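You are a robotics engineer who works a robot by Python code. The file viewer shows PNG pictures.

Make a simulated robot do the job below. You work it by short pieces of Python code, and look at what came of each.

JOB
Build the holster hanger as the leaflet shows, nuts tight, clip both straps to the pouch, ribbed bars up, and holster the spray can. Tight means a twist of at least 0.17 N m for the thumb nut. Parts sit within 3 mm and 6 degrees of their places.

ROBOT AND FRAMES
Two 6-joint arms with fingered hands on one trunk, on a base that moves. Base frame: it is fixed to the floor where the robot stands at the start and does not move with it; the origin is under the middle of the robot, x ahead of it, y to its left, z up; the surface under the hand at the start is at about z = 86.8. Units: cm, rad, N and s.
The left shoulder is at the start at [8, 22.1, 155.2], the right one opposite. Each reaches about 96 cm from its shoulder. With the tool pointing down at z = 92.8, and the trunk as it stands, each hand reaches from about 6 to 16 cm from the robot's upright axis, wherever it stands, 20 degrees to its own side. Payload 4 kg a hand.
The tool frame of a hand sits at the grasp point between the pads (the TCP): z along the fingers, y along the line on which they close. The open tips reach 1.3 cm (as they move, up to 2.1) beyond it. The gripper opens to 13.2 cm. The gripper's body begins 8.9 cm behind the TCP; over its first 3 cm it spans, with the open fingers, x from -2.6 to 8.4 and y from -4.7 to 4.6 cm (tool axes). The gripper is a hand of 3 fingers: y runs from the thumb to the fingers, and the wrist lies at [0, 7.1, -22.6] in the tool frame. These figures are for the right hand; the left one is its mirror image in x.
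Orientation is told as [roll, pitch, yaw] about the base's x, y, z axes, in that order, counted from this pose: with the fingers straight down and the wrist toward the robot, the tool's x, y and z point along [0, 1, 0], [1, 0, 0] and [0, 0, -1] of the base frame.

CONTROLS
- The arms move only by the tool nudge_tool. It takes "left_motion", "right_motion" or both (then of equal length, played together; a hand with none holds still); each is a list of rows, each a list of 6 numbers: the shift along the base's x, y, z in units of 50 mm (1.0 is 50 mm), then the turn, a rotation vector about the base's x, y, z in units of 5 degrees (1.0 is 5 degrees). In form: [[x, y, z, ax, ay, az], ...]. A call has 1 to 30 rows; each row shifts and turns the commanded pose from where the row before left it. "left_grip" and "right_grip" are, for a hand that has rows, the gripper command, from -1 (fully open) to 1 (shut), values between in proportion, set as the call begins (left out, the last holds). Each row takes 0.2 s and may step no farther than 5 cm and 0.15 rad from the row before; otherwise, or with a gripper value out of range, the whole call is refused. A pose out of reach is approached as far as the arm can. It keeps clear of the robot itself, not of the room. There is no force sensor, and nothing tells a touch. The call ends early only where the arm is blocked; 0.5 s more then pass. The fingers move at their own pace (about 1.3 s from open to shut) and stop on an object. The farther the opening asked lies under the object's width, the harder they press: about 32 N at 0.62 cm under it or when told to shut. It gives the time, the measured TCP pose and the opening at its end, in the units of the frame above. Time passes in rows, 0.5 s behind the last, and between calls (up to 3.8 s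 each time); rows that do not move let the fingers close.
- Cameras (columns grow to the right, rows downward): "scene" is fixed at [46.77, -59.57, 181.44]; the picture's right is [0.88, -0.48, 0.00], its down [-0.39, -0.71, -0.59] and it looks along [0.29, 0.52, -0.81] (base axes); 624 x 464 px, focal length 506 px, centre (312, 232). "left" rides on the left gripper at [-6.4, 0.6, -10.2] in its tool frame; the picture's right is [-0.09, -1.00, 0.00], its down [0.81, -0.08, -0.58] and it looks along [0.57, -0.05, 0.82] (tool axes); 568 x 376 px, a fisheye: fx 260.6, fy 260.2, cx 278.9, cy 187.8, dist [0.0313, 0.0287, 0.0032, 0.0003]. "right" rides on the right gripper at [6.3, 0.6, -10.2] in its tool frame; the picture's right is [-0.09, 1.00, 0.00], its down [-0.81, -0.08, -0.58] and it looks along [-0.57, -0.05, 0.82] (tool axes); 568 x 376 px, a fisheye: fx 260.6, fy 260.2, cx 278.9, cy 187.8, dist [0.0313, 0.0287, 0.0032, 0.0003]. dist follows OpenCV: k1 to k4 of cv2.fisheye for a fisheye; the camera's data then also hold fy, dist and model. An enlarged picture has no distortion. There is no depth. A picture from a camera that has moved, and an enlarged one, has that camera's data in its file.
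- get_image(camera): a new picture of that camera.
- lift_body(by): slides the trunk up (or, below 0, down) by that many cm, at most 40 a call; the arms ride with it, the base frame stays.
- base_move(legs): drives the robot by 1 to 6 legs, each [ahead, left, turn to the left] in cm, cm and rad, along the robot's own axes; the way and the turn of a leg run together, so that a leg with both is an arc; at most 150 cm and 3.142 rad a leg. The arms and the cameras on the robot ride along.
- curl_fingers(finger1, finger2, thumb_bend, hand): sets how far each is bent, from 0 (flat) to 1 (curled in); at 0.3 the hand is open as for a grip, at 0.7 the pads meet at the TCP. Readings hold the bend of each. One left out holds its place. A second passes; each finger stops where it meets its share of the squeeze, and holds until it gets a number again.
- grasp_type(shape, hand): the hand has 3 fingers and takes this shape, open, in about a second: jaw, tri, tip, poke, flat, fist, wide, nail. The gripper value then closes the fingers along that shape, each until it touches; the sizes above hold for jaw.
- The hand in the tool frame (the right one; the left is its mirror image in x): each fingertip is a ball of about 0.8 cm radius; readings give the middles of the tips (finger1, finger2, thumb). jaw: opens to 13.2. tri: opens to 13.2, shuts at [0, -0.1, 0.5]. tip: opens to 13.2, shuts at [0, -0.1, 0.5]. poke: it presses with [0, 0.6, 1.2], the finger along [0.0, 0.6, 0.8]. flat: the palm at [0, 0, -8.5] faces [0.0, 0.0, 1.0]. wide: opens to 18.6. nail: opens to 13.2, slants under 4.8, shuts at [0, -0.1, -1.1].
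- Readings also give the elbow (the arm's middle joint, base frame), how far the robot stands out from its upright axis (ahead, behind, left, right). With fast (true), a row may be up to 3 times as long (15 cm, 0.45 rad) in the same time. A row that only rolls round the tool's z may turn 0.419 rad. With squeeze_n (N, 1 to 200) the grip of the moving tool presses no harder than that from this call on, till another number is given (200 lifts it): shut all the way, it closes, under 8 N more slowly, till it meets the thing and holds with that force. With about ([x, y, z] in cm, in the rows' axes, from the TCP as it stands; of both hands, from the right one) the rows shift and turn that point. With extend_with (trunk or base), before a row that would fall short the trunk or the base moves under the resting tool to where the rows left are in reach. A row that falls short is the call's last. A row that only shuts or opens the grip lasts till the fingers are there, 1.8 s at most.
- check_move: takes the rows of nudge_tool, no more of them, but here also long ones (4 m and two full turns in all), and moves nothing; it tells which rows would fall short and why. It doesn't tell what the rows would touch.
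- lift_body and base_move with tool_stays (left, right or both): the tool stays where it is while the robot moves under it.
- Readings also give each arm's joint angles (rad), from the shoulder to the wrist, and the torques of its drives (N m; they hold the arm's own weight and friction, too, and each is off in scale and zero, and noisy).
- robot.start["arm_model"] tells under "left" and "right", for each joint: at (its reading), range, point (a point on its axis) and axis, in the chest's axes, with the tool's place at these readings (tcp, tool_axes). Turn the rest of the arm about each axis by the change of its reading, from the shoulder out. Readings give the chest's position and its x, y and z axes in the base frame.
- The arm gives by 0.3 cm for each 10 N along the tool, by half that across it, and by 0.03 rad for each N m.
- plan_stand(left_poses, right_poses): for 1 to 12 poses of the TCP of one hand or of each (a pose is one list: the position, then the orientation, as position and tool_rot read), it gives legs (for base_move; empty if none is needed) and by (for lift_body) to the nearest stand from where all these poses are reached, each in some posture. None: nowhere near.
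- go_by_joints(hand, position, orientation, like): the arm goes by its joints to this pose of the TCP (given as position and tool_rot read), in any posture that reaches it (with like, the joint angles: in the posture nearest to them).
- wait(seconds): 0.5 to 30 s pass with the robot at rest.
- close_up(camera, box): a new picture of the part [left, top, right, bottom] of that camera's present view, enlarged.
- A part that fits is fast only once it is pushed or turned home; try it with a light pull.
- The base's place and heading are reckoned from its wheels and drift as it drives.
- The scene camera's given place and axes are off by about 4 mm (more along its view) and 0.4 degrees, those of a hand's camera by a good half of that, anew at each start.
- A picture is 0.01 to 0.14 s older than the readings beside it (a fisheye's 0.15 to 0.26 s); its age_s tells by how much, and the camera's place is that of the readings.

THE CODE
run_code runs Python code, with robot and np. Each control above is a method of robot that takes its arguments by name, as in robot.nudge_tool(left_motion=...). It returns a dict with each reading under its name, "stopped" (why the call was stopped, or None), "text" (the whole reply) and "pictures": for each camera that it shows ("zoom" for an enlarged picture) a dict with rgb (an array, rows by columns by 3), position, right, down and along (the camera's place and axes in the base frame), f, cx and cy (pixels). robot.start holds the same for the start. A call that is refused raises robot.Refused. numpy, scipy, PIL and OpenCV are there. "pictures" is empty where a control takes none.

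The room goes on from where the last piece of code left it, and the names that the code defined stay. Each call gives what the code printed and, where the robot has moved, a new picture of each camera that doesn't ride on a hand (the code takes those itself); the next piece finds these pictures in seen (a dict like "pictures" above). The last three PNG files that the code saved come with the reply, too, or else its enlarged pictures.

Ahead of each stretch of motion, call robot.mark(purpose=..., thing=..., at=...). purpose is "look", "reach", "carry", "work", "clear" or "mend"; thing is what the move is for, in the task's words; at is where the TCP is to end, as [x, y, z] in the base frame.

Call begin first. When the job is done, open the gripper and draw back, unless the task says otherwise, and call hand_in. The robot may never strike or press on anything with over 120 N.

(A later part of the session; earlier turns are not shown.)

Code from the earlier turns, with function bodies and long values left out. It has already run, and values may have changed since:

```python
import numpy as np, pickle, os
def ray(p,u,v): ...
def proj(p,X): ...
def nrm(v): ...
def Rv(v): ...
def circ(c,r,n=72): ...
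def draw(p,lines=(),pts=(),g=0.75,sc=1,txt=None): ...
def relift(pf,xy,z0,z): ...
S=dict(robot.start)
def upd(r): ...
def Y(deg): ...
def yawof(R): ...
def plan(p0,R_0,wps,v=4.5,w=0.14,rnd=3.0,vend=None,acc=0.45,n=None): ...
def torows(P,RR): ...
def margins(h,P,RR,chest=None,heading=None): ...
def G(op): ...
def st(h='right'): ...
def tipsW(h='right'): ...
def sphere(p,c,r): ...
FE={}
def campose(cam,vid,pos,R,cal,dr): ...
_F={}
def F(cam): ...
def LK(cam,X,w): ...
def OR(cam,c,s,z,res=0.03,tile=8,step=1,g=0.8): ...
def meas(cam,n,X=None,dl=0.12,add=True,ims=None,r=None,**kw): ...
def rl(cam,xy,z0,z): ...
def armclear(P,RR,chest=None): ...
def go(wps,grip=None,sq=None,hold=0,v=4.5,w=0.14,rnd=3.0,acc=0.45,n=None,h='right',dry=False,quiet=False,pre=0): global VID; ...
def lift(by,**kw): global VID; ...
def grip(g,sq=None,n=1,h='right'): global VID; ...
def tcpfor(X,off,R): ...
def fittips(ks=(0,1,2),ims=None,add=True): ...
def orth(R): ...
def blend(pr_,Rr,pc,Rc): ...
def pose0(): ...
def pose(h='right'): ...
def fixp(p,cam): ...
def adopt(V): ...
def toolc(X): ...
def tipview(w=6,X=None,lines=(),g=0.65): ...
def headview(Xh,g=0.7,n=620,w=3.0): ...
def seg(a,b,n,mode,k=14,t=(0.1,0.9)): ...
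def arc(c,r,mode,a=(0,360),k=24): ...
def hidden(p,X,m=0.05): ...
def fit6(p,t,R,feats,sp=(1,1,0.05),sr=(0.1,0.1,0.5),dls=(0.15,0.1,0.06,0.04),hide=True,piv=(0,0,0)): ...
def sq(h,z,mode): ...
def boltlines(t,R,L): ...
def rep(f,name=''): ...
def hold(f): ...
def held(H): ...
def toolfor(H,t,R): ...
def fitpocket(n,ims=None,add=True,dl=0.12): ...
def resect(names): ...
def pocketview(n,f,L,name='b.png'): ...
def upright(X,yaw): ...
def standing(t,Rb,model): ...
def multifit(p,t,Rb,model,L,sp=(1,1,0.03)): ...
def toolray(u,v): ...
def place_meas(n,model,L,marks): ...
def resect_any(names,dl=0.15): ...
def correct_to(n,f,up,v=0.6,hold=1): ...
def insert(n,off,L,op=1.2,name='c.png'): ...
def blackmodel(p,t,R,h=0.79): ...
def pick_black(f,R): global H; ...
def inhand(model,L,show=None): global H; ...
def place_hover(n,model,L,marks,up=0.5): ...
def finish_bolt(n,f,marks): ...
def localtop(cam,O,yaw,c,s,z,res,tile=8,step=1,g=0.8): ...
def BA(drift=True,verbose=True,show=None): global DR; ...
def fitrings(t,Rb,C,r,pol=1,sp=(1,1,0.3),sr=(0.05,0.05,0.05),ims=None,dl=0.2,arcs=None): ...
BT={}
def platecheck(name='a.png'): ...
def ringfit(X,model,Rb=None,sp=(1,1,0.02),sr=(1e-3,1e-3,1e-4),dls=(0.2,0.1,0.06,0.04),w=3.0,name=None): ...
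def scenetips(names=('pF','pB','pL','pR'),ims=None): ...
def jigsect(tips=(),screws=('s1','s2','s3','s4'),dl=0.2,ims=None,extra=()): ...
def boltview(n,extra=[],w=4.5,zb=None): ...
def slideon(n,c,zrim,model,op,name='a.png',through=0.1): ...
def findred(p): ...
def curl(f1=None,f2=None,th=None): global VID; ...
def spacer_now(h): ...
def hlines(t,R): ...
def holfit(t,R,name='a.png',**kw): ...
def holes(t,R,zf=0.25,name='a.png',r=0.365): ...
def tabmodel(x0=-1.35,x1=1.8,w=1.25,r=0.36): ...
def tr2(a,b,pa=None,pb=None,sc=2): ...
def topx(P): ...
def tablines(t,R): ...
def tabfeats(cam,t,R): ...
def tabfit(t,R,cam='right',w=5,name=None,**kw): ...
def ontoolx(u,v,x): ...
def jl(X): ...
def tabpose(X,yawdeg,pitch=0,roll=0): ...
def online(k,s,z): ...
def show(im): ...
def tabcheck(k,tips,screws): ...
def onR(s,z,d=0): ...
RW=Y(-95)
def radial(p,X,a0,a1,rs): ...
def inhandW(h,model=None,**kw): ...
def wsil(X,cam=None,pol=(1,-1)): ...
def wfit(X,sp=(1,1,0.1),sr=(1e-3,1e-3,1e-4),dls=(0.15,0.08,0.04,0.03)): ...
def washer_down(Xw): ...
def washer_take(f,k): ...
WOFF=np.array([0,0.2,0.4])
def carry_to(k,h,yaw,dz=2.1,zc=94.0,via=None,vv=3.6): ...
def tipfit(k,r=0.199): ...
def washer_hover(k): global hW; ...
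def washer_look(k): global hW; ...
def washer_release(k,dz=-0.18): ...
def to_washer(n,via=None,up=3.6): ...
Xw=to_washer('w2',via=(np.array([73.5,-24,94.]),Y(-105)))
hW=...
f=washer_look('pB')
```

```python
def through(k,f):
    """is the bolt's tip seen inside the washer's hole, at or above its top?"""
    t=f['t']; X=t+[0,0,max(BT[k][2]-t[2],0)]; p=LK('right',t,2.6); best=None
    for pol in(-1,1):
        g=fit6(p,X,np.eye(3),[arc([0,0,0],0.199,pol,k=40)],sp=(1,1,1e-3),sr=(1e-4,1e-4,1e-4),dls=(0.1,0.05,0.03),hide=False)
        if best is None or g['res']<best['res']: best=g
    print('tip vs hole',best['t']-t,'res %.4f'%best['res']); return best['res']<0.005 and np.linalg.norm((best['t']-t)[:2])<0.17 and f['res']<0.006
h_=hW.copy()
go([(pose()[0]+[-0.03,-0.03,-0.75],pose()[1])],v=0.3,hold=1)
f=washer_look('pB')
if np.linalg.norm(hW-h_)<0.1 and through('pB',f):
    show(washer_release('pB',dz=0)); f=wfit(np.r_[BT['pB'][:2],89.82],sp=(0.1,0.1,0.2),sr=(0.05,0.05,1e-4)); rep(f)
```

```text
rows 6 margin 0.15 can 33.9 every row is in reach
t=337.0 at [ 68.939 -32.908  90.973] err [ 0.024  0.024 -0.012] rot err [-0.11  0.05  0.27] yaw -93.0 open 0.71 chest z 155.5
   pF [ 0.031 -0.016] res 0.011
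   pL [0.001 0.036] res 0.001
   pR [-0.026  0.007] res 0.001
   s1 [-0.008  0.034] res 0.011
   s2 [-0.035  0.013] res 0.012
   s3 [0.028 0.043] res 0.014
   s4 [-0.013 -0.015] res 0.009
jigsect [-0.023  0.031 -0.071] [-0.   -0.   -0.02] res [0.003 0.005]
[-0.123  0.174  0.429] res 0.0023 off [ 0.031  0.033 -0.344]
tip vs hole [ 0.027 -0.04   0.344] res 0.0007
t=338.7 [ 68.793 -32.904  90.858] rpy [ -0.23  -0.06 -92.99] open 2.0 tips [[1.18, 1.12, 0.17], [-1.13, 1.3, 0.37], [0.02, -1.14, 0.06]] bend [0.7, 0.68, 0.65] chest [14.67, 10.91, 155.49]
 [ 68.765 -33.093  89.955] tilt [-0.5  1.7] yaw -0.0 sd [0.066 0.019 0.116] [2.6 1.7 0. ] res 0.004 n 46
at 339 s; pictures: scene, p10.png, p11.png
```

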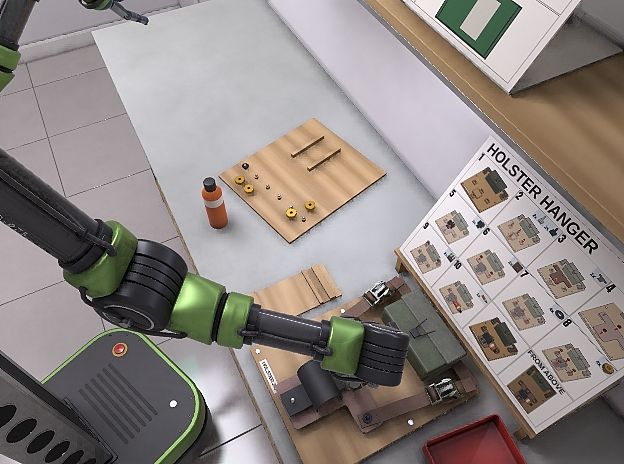

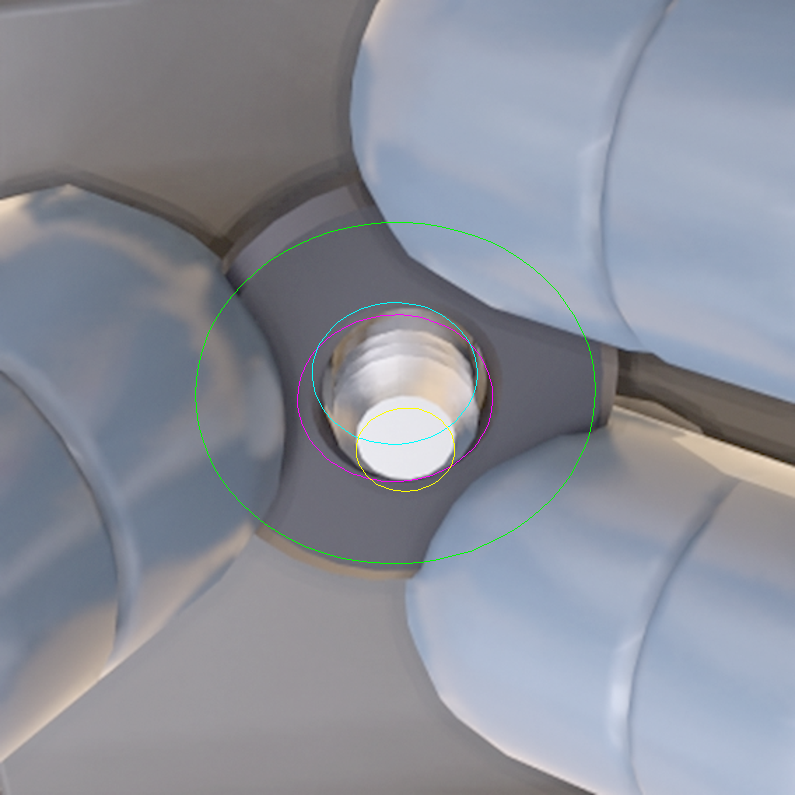

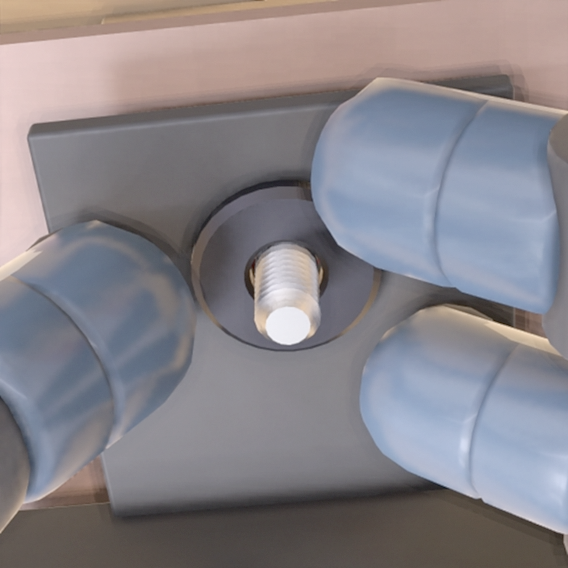

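```python
Xw=to_washer('w1',up=3.2,via=(np.array([72.5,-15,94.]),Y(-95)))
f=washer_down(Xw)
if np.linalg.norm(toolc(f['t'])-WOFF)<0.25: hW=washer_take(f,'pF')
else: show([tipview(6),f['im']])
```

```text
rows 20 margin 0.09 can 5.1 every row is in reach
t=343.7 at [75.649 26.674 89.886] err [0.072 0.078 0.006] rot err [ 0.19 -0.21  0.15] yaw -94.8 open 2.39 chest z 155.56
hover [75.478 26.295 87.68 ] res 0.0028 [-0.146  0.4    2.203]
rows 6 margin 0.73 can 7.6 every row is in reach
t=345.0 at [75.6   26.374 88.298] err [ 0.105 -0.12   0.217] rot err [-0.17  0.05  0.19] yaw -94.8 open 2.38 chest z 155.56
down [75.461 26.325 87.752] res 0.0015 [-0.134  0.059  0.546]
t=346.5 [75.545 26.446 88.27 ] rpy [  0.    -0.29 -94.77] open 1.05 tips [[1.16, 1.24, 0.57], [-1.14, 1.32, 0.48], [0.06, -1.34, 0.33]] bend [0.68, 0.67, 0.67] chest [14.82, 11.11, 155.56]
closed [-0.135  0.229  0.501] res 0.0020
rows 5 margin 0.74 can 7.8 every row is in reach
t=348.2 at [75.491 26.375 89.493] err [-0.054 -0.071 -0.077] rot err [-0.1   0.05  0.03] yaw -94.8 open 0.75 chest z 155.56
t=348.2 [75.491 26.375 89.493] rpy [  0.    -0.29 -94.77] open 0.75 tips [[1.22, 0.95, 0.4], [-1.19, 0.94, 0.36], [-0.03, -0.82, 0.21]] bend [0.7, 0.69, 0.68] chest [14.84, 11.09, 155.56]
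 [75.454 26.026 89.004] tilt [-1.9  2.1] yaw -0.0 sd [0.059 0.012 0.097] [3.9 2.8 0. ] res 0.005 n 27
lifted [-0.008  0.347  0.491]
at 348 s; pictures: scene, p0.png
```

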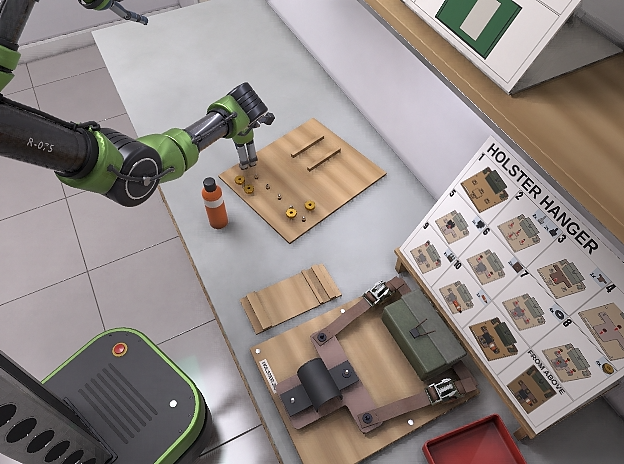

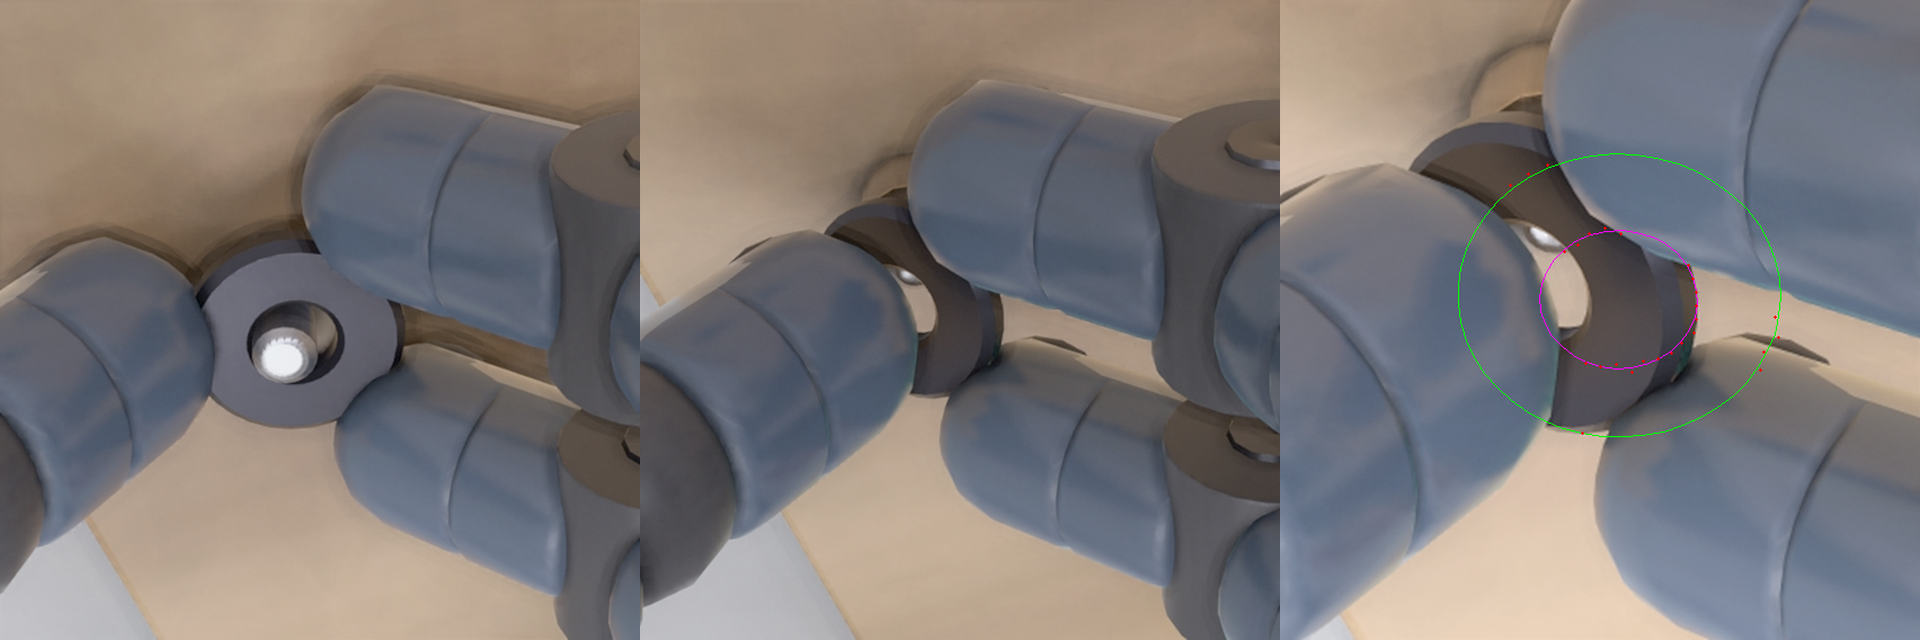

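```python
_F.clear(); T=tipsW()
show([tipview(6,X=T.mean(0)-[0,0,0.5]),draw(LK('scene',np.r_[FE['w1'][:2],88.3],6),g=0.55,sc=2)])
```

```text
at 348 s; pictures: p1.png
```

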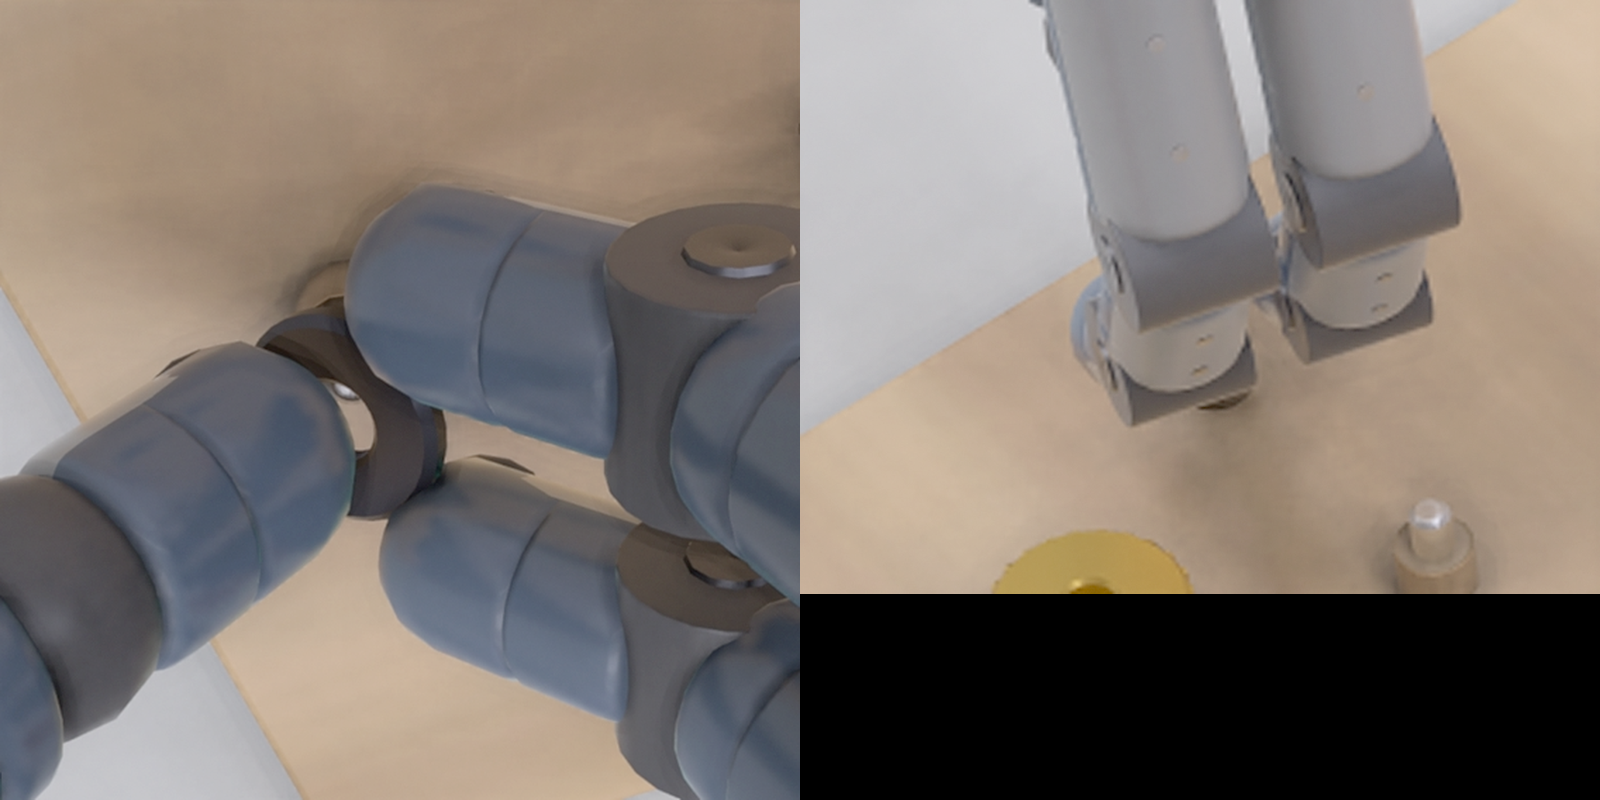

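```python
p0,R_0=pose(); ph=LK('right',p0+R_0@[0,0,0.9],3.2)
Rw=Rv(R_0[:,0]*np.radians(-32)); print(Rw@R_0[:,1])
t0=p0+R_0@[0,0.0,0.85]
def wl(t,R): return [circ([0,0,z_],r_)@R.T+t for r_,z_ in((0.825,0),(0.403,0),(0.9,-0.07),(0.9,-0.18))]
Rw=Rv(R_0[:,0]*np.radians(32)); 
if (Rw@R_0[:,1])[2]<0: Rw=Rw.T
show(draw(ph,wl(t0,Rw),g=0.5,sc=2)); show(draw(ph,g=0.5,sc=2))
```

```text
[-0.071 -0.842  0.535]
at 348 s; pictures: p2.png, p3.png
```

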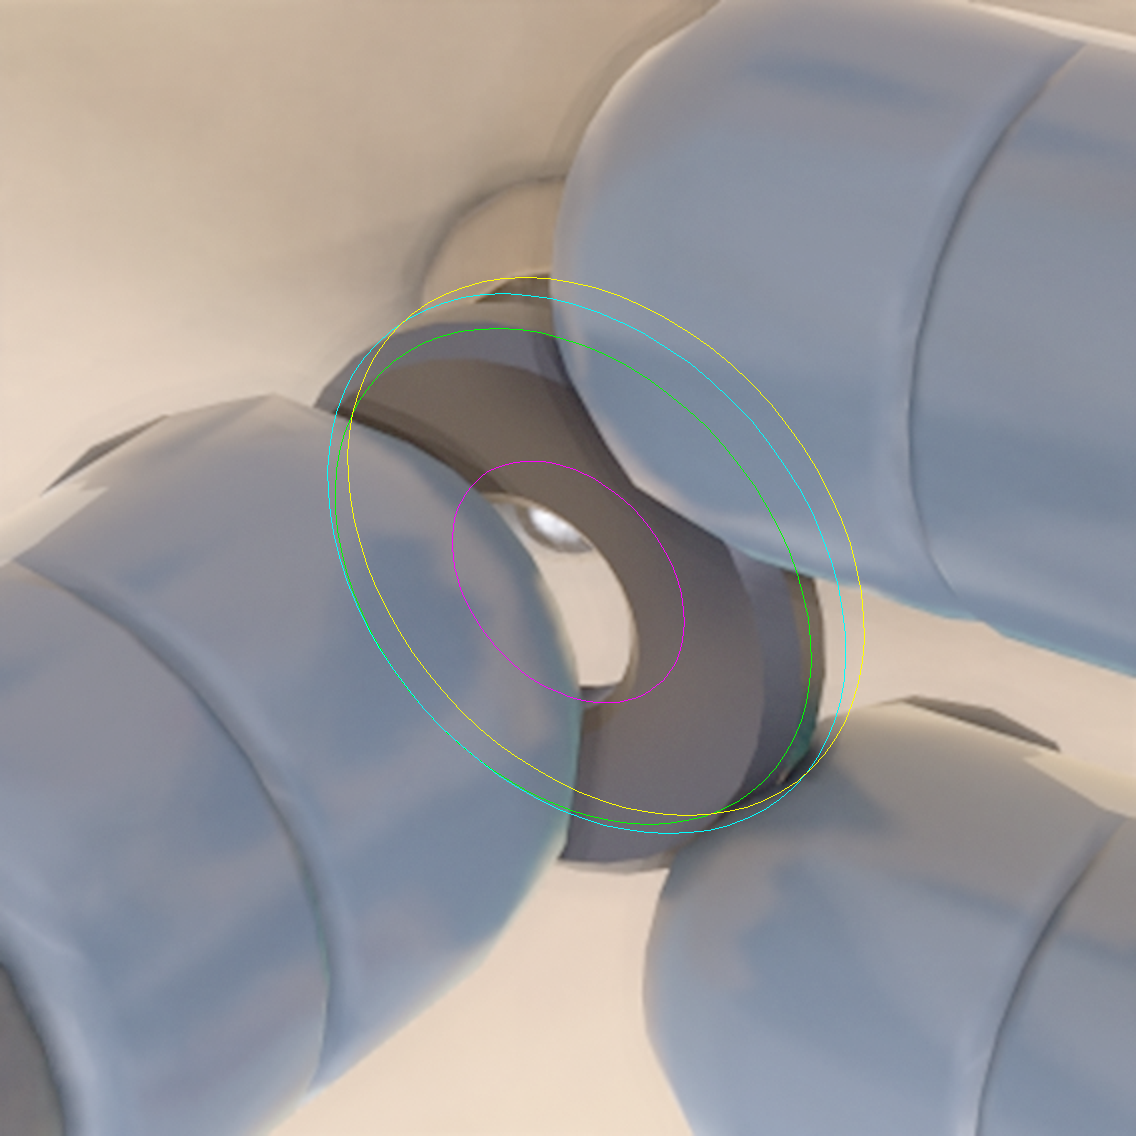

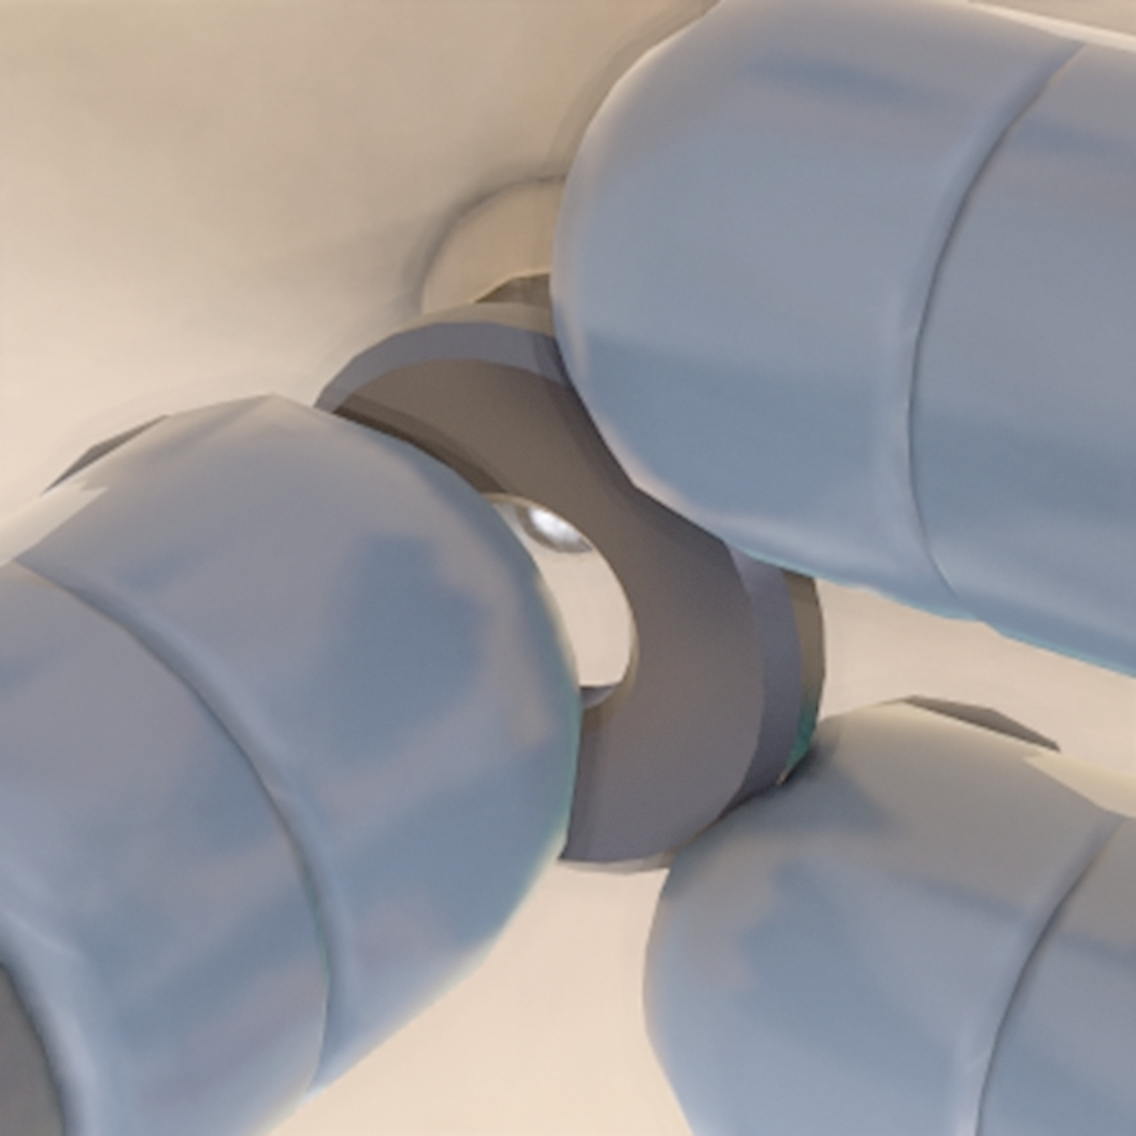

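```python
t1=t0+R_0@[-0.11,-0.145,0]; ay=np.degrees(np.arctan2(R_0[1,0],R_0[0,0]))
mod=[arc([0,0,0],0.825,0,a=(ay-8,ay+35),k=10),arc([0,0,0],0.825,0,a=(ay-175,ay-88),k=16),arc([0,0,0],0.403,0,a=(ay-160,ay-5),k=20)]
f=fit6(ph,t1,Rw,mod,sp=(0.1,0.1,0.1),sr=(0.15,0.15,1e-4),dls=(0.04,0.03,0.03),hide=False); rep(f); print(toolc(f['t']))
PEG=np.array([75.5,26.38,88.1]); o_,d_=ray(ph,557/2,505/2); PEG=o_+d_*(88.12-o_[2])/d_[2]; print('peg',PEG,toolc(PEG))
mid_=f['t']+f['R']@[0,0,-0.125]; print('hole mid - peg',mid_-PEG,toolc(mid_))
show(draw(ph,wl(f['t'],f['R'])+[circ(PEG-[0,0,0.1],0.25),circ(np.r_[PEG[:2],87.55],0.5),circ(np.r_[PEG[:2],86.78],0.5)],[f['E']],g=0.5,sc=1.6))
```

```text
[75.409 26.523 88.657] tilt [-29.9   5.4] yaw -0.7 sd [0.044 0.02  0.074] [4.7 1.7 0. ] res 0.002 n 46
[-0.094 -0.146  0.835]
peg [75.473 26.402 88.12 ] [-0.02  -0.035  1.373]
hole mid - peg [-0.076  0.056  0.431] [-0.1   -0.081  0.942]
at 348 s; pictures: p4.png
```

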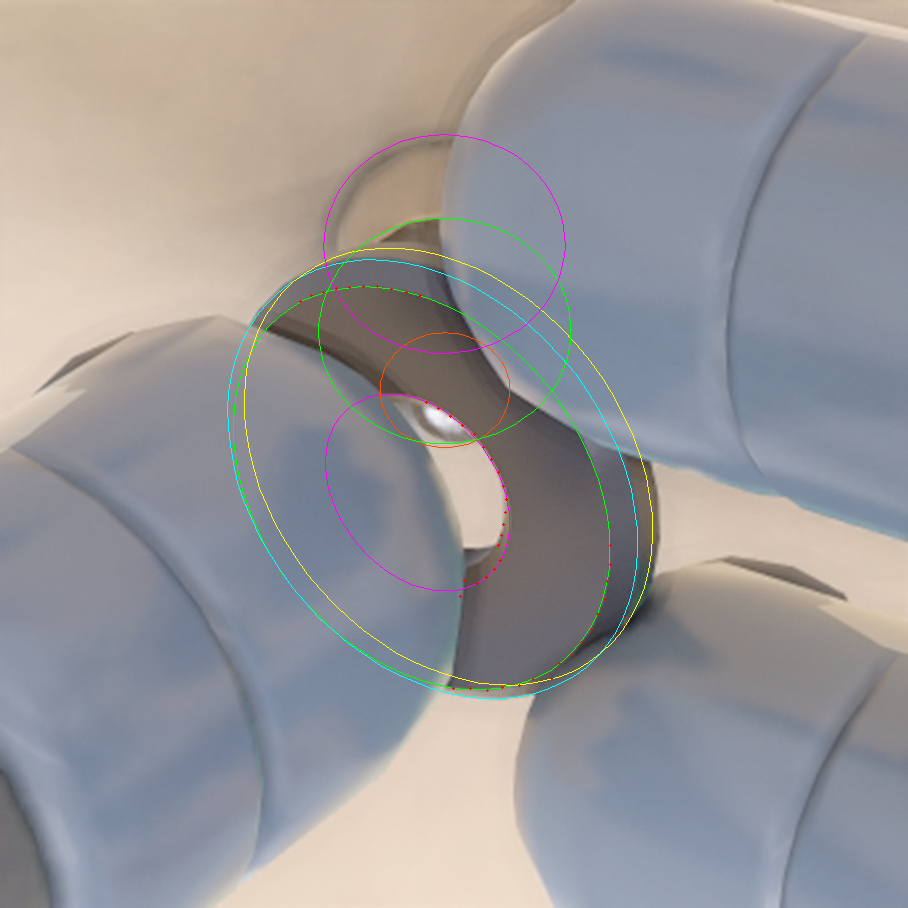

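```python
robot.mark(purpose='mend',thing='washer',at=[75.55,26.35,88.1])
go([(pose()[0]+[0.06,-0.03,-0.6],pose()[1])],v=0.3); i0=tipview(5,X=PEG)
grip(G(2.4),sq=200,n=3)
f=wfit(np.r_[PEG[:2],87.76],sp=(1,1,0.2),sr=(0.05,0.05,1e-4)); rep(f); print(toolc(f['t']))
show([i0,tipview(5,X=PEG),f['im']])
```

```text
rows 4 margin 0.78 can 8.2 every row is in reach
t=349.5 at [75.617 26.308 88.967] err [ 0.066 -0.036  0.074] rot err [ 0.1   0.02 -0.01] yaw -94.8 open 0.54 chest z 155.56
t=350.8 [75.628 26.307 88.952] rpy [  0.    -0.29 -94.77] open 2.41 tips [[1.21, 1.98, 0.49], [-1.28, 2.01, 0.54], [-0.05, -2.12, 0.4]] bend [0.63, 0.63, 0.62] chest [14.84, 11.09, 155.56]
 [75.48  26.196 87.795] tilt [0.1 0.1] yaw 0.0 sd [0.045 0.009 0.081] [1.5 1.6 0. ] res 0.001 n 80
[-0.137  0.118  1.158]
at 351 s; pictures: scene, p5.png
```

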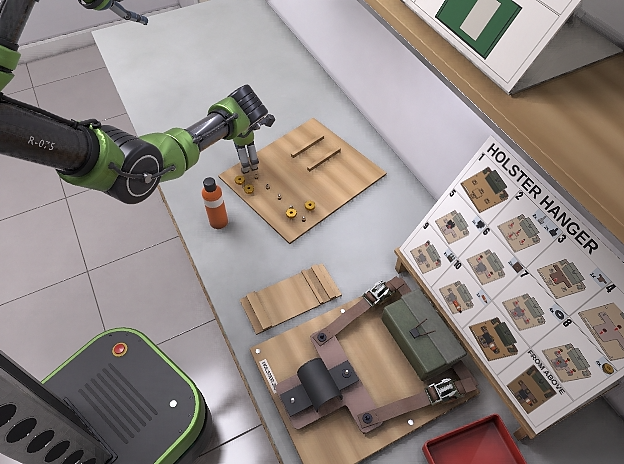

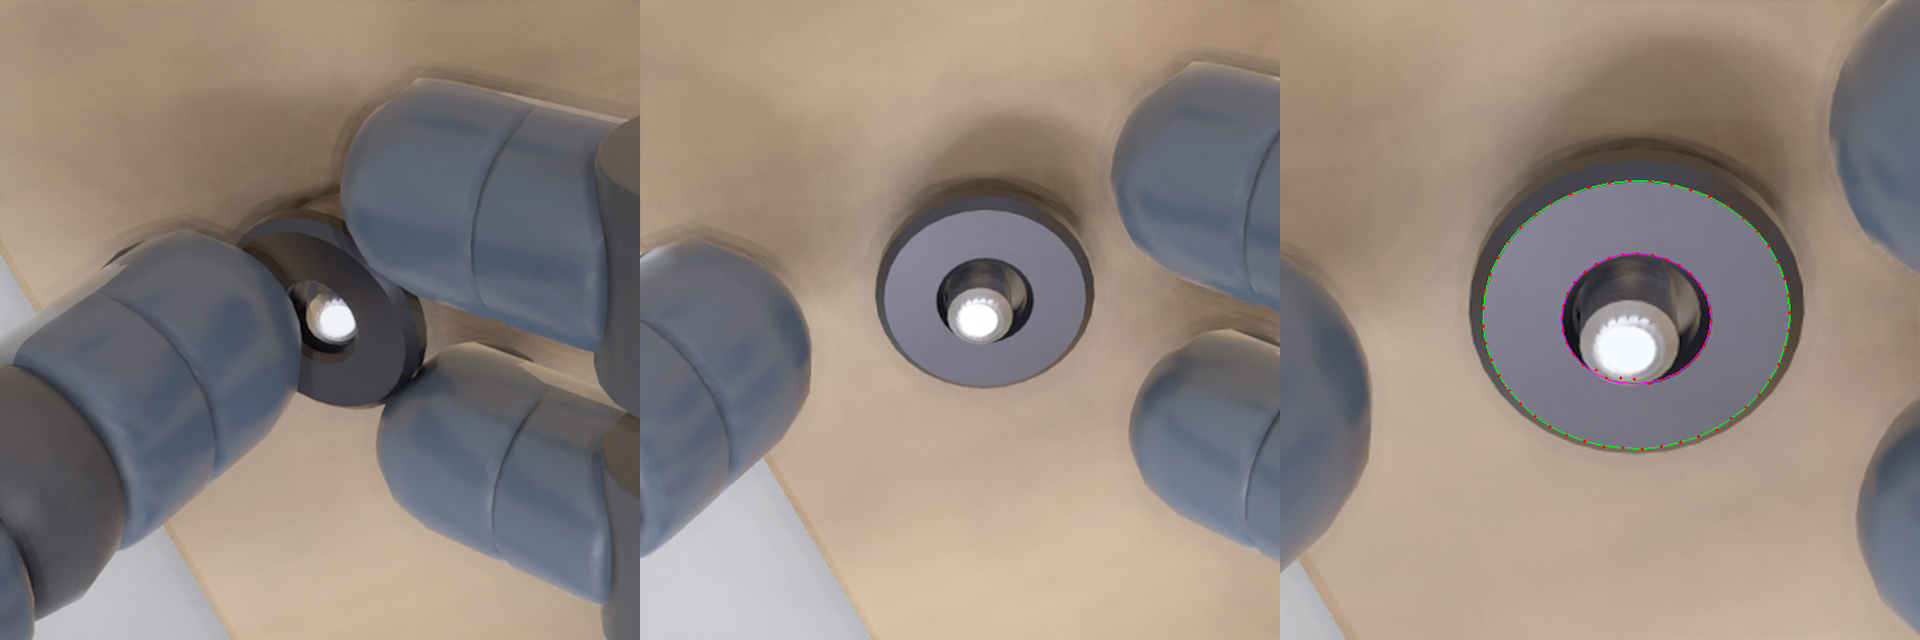

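```python
WOFF=np.array([-0.03,0.2,0.36]); a=tcpfor(f['t'],WOFF,RW)
go([(a,RW)],v=0.4,hold=1)
f=wfit(f['t'],sp=(1,1,0.3)); print('down',f['t'],'res %.4f'%f['res'],toolc(f['t']))
if abs(toolc(f['t'])[2]-0.35)<0.1: hW=washer_take(f,'pF')
else: show([tipview(6),f['im']])
```

```text
rows 5 margin 0.74 can 7.6 every row is in reach
t=352.1 at [75.524 26.432 88.302] err [-0.003  0.039  0.147] rot err [ 0.06 -0.15  0.15] yaw -94.9 open 2.5 chest z 155.49
down [75.46  26.316 87.827] res 0.0011 [-0.055  0.122  0.475]
at 352 s; pictures: scene, p6.png
```

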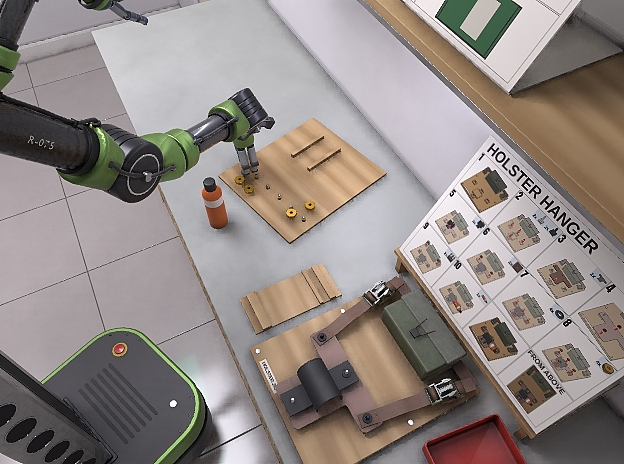

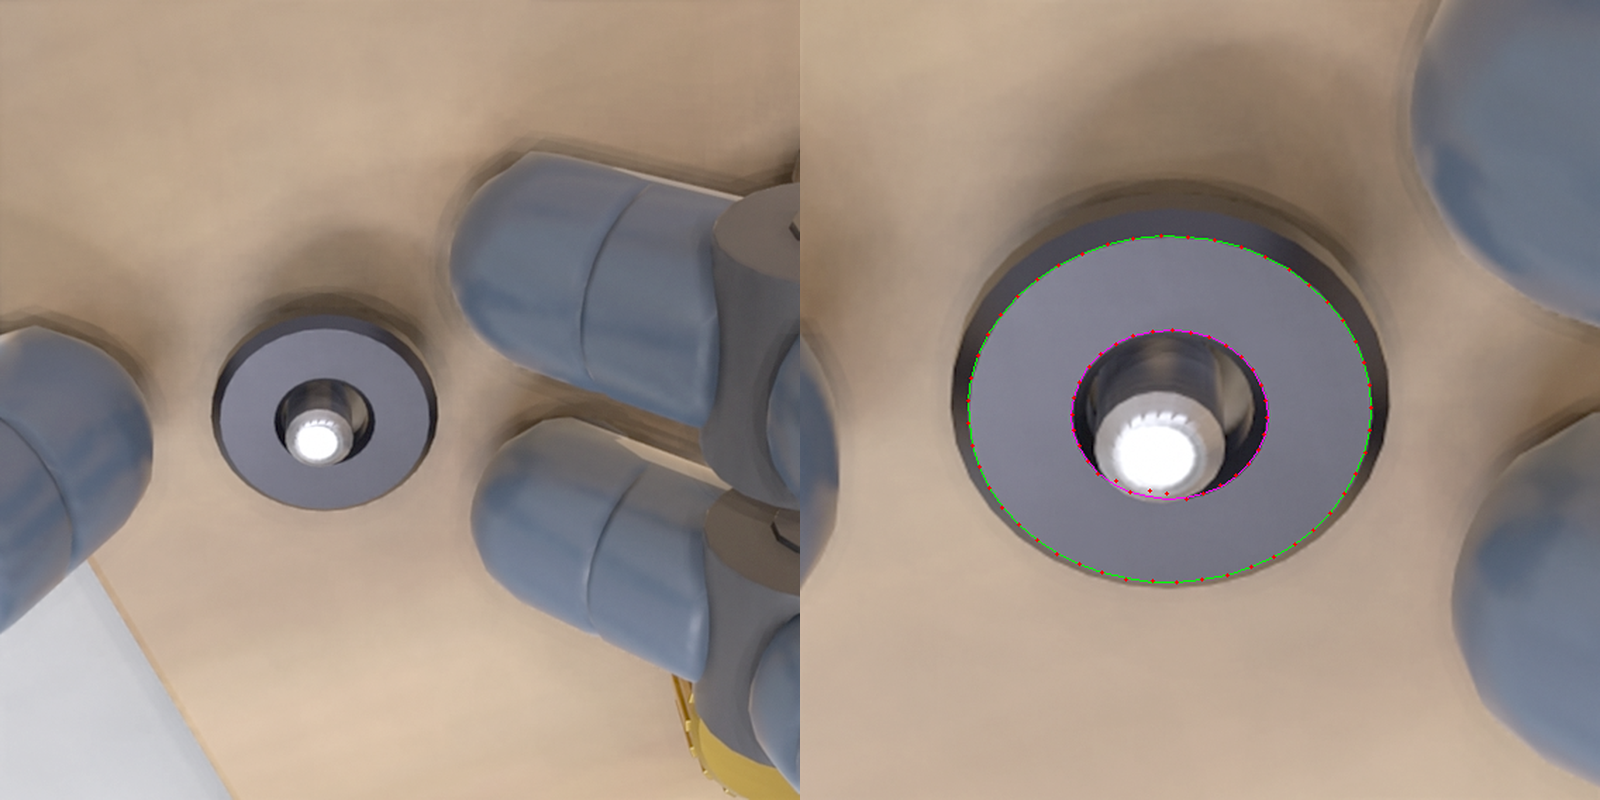

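```python
tq0=np.array(S['right_joint torques'])
go([(pose()[0]+[0,0.03,-0.13],RW)],v=0.3); print(np.array(S['right_joint torques'])-tq0)
f=wfit(f['t'],sp=(1,1,0.3)); print('down',f['t'],'res %.4f'%f['res'],toolc(f['t']))
if toolc(f['t'])[2]<0.45: hW=washer_take(f,'pF')
else: show([tipview(6),f['im']])
```

```text
rows 2 margin 0.73 can 7.7 every row is in reach
t=352.9 at [75.522 26.456 88.235] err [-0.002 -0.005  0.063] rot err [-0.05 -0.14 -0.33] yaw -95.3 open 2.49 chest z 155.49
[-0.67 -1.06 -0.05 -0.45 -0.12  0.03  0.06]
down [75.442 26.324 87.774] res 0.0015 [-0.069  0.139  0.461]
at 353 s; pictures: scene, p7.png
```

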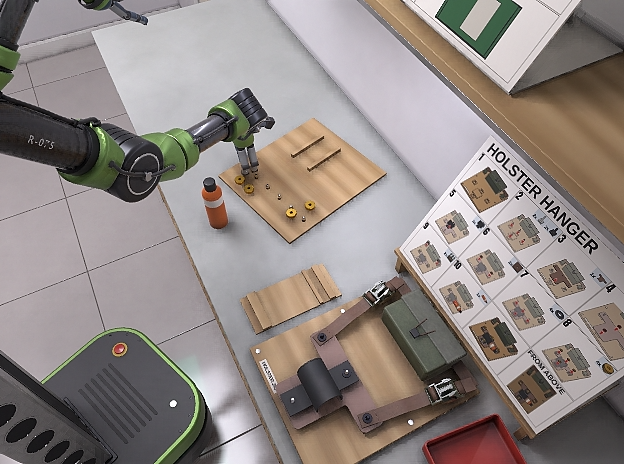

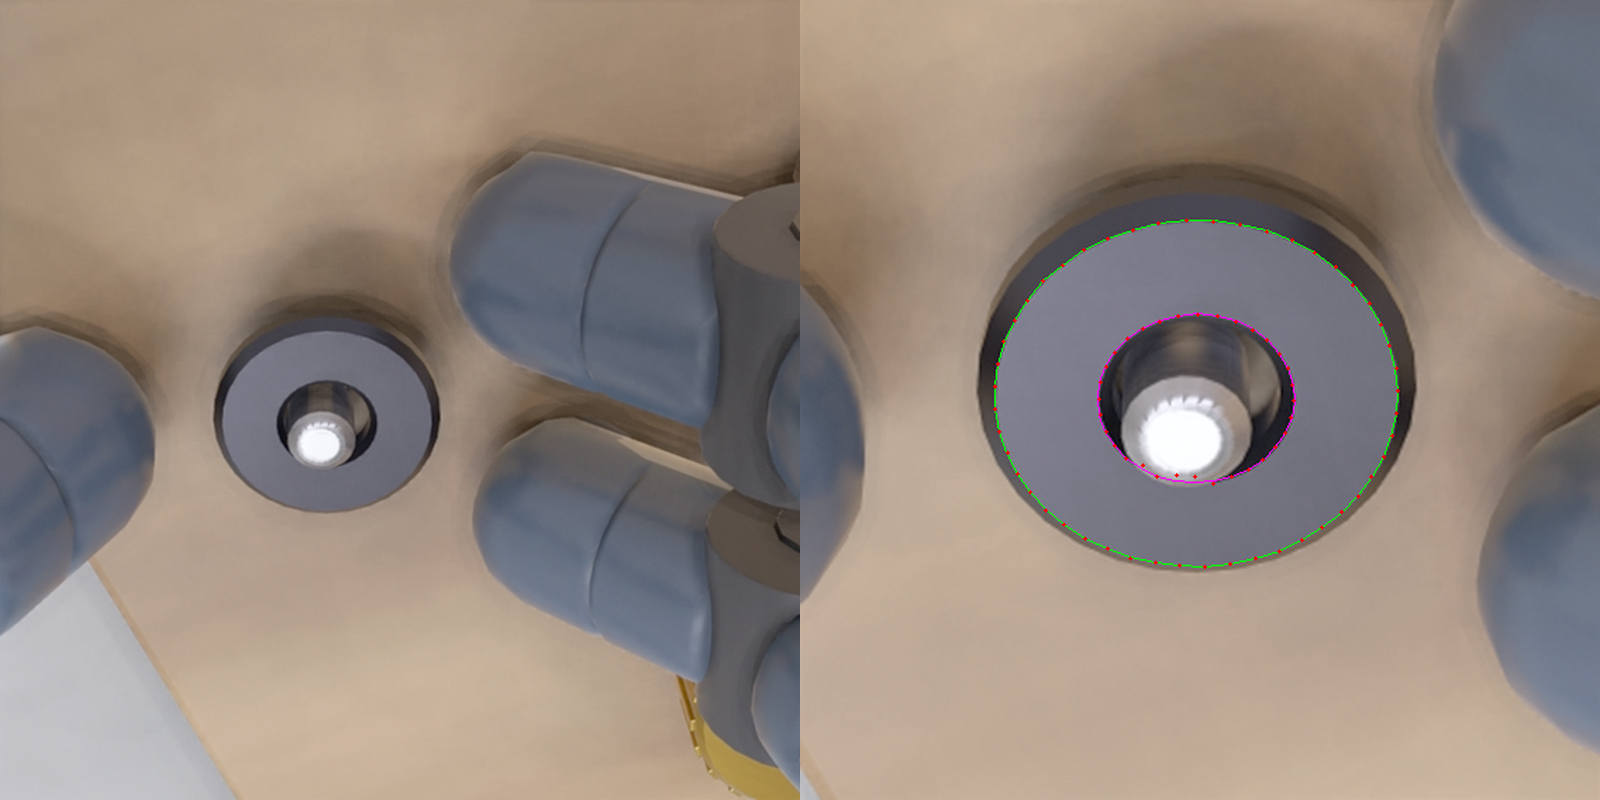

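```python
hW=washer_take(f,'pF')
```

```text
t=354.4 [75.585 26.54  88.256] rpy [  0.23   0.   -95.34] open 1.09 tips [[1.25, 1.37, 0.51], [-1.14, 1.45, 0.47], [0.05, -1.19, 0.36]] bend [0.67, 0.67, 0.67] chest [14.61, 11.08, 155.49]
closed [-0.099  0.293  0.477] res 0.0026
rows 5 margin 0.73 can 7.7 every row is in reach
t=355.8 at [75.466 26.484 89.276] err [-0.119 -0.056 -0.28 ] rot err [0.05 0.13 0.01] yaw -95.4 open 0.82 chest z 155.54
t=355.8 [75.466 26.484 89.276] rpy [  0.06   0.11 -95.4 ] open 0.82 tips [[1.17, 0.86, 0.53], [-1.21, 1.35, 0.45], [-0.06, -1.0, 0.32]] bend [0.7, 0.67, 0.68] chest [14.77, 11.1, 155.54]
 [75.316 26.286 88.798] tilt [ 0.  -5.1] yaw -0.0 sd [0.058 0.016 0.096] [3.3 1.6 0. ] res 0.005 n 42
lifted [-0.132  0.212  0.477]
at 356 s; pictures: scene, p8.png
```

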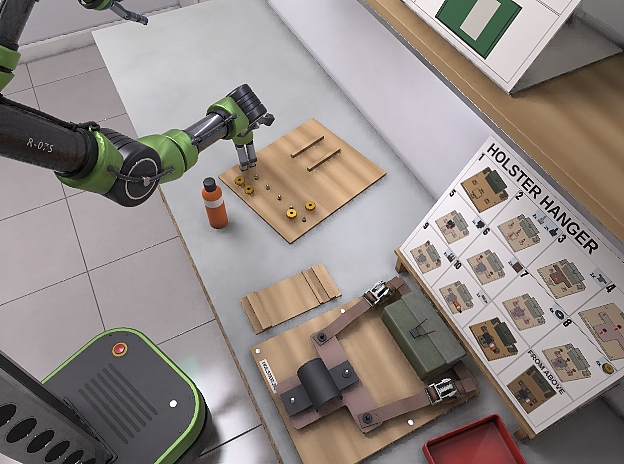

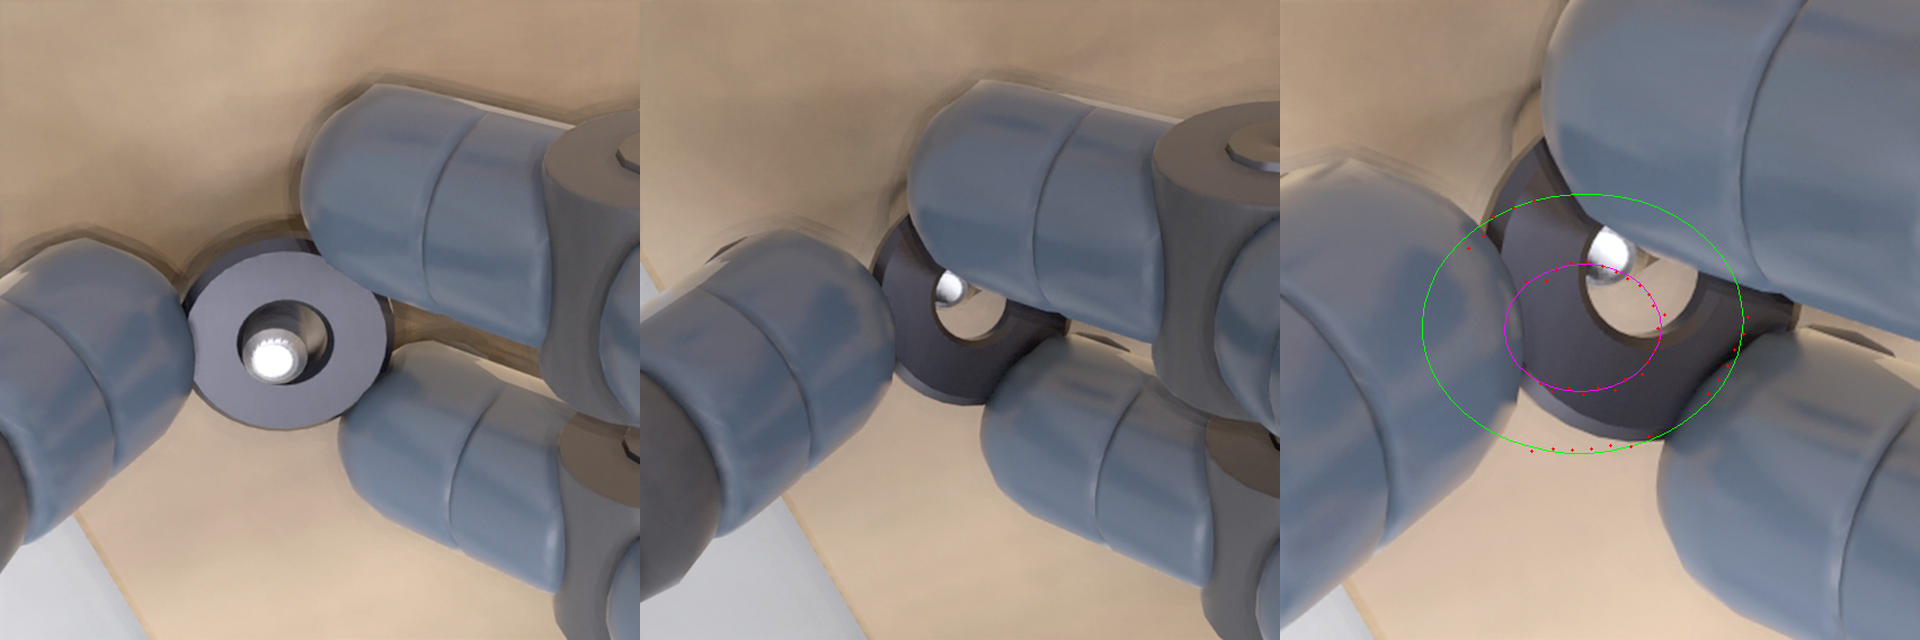

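```python
p0,R_0=pose(); ph=LK('right',p0+R_0@[0,0.4,0.8],3.0)
def tilted(ax,deg):
    Rw=Rv(R_0@nrm(np.array(ax,float))*np.radians(deg)); return Rw
Rw=tilted([1,-0.7,0],25); 
if (Rw@R_0@[0.7,1,0])[2]>0: Rw=Rw.T
o_,d_=ray(ph,*proj(ph,p0+R_0@[-0.05,0.5,0.75])[0]); t0=p0+R_0@[-0.02,0.5,0.75]
show(draw(ph,wl(t0,Rw),g=0.45,sc=1.8))
```

```text
at 356 s; pictures: p9.png
```

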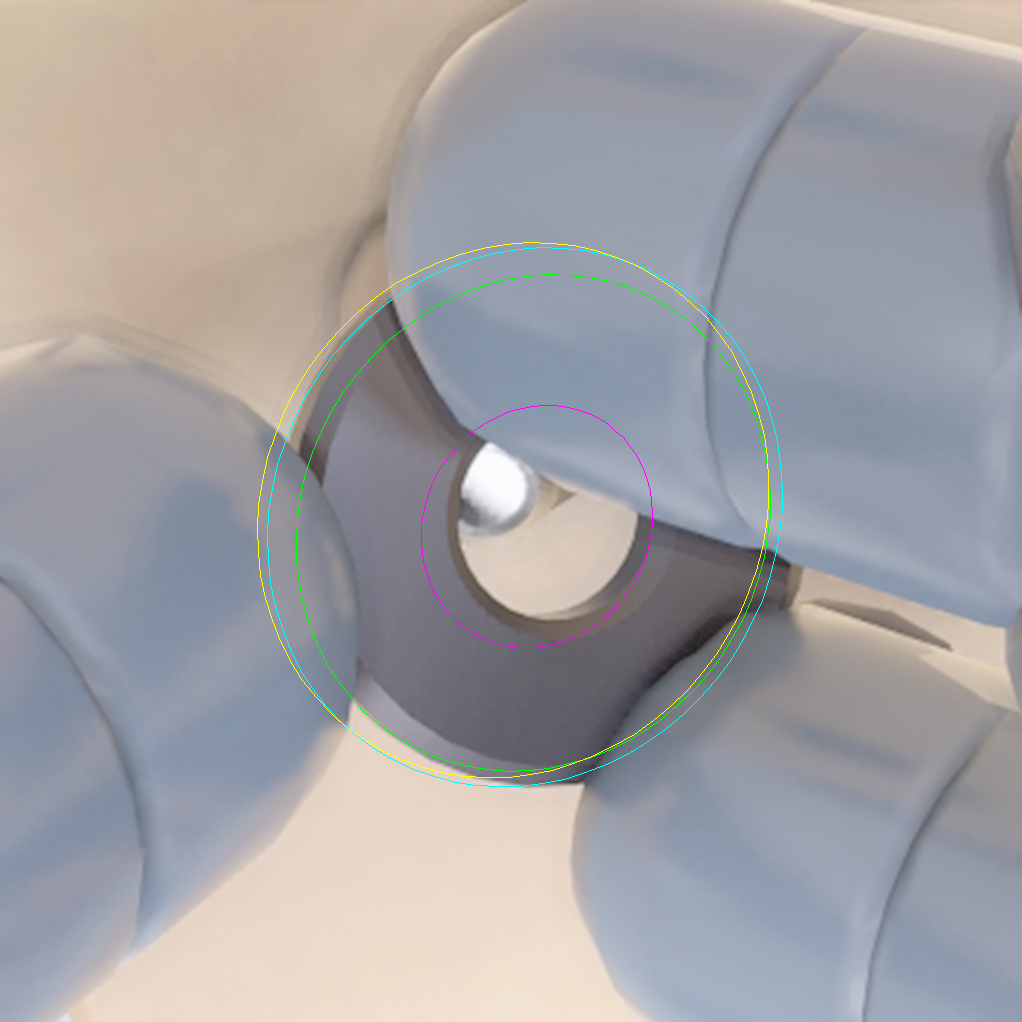

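```python
Rw=tilted([0.6,-1,0],32)
if (Rw@R_0@[1,0.6,0])[2]>0: Rw=Rw.T
t1=t0+R_0@[0.04,0.085,0]; ay=np.degrees(np.arctan2(R_0[1,0],R_0[0,0]))
mod=[arc([0,0,0],0.825,0,a=(ay+58,ay+82),k=8),arc([0,0,0],0.825,0,a=(ay+133,ay+178),k=14),arc([0,0,0],0.403,0,a=(ay+65,ay+265),k=26)]
f=fit6(ph,t1,Rw,mod,sp=(0.1,0.1,0.07),sr=(0.15,0.15,1e-4),dls=(0.03,0.025,0.025),hide=False); rep(f); print(toolc(f['t']))
o_,d_=ray(ph,466/1.8,478/1.8); PEG=o_+d_*(88.08-o_[2])/d_[2]; print('peg',PEG,toolc(PEG))
mid_=f['t']+f['R']@[0,0,-0.125]; print('hole mid - peg',mid_-PEG,toolc(mid_))
show(draw(ph,wl(f['t'],f['R'])+[circ(PEG-[0,0,0.06],0.25),circ(np.r_[PEG[:2],87.55],0.5),circ(np.r_[PEG[:2],86.78],0.5)],[f['E']],g=0.5,sc=1.8))
```

```text
[75.425 25.9   88.517] tilt [21.5 21.1] yaw 6.2 sd [0.039 0.01  0.062] [4.3 4.9 0. ] res 0.001 n 48
[0.013 0.586 0.758]
peg [75.38  26.227 88.08 ] [-0.063  0.266  1.195]
hole mid - peg [-0.001 -0.28   0.33 ] [-0.037  0.544  0.865]
at 356 s; pictures: p10.png
```

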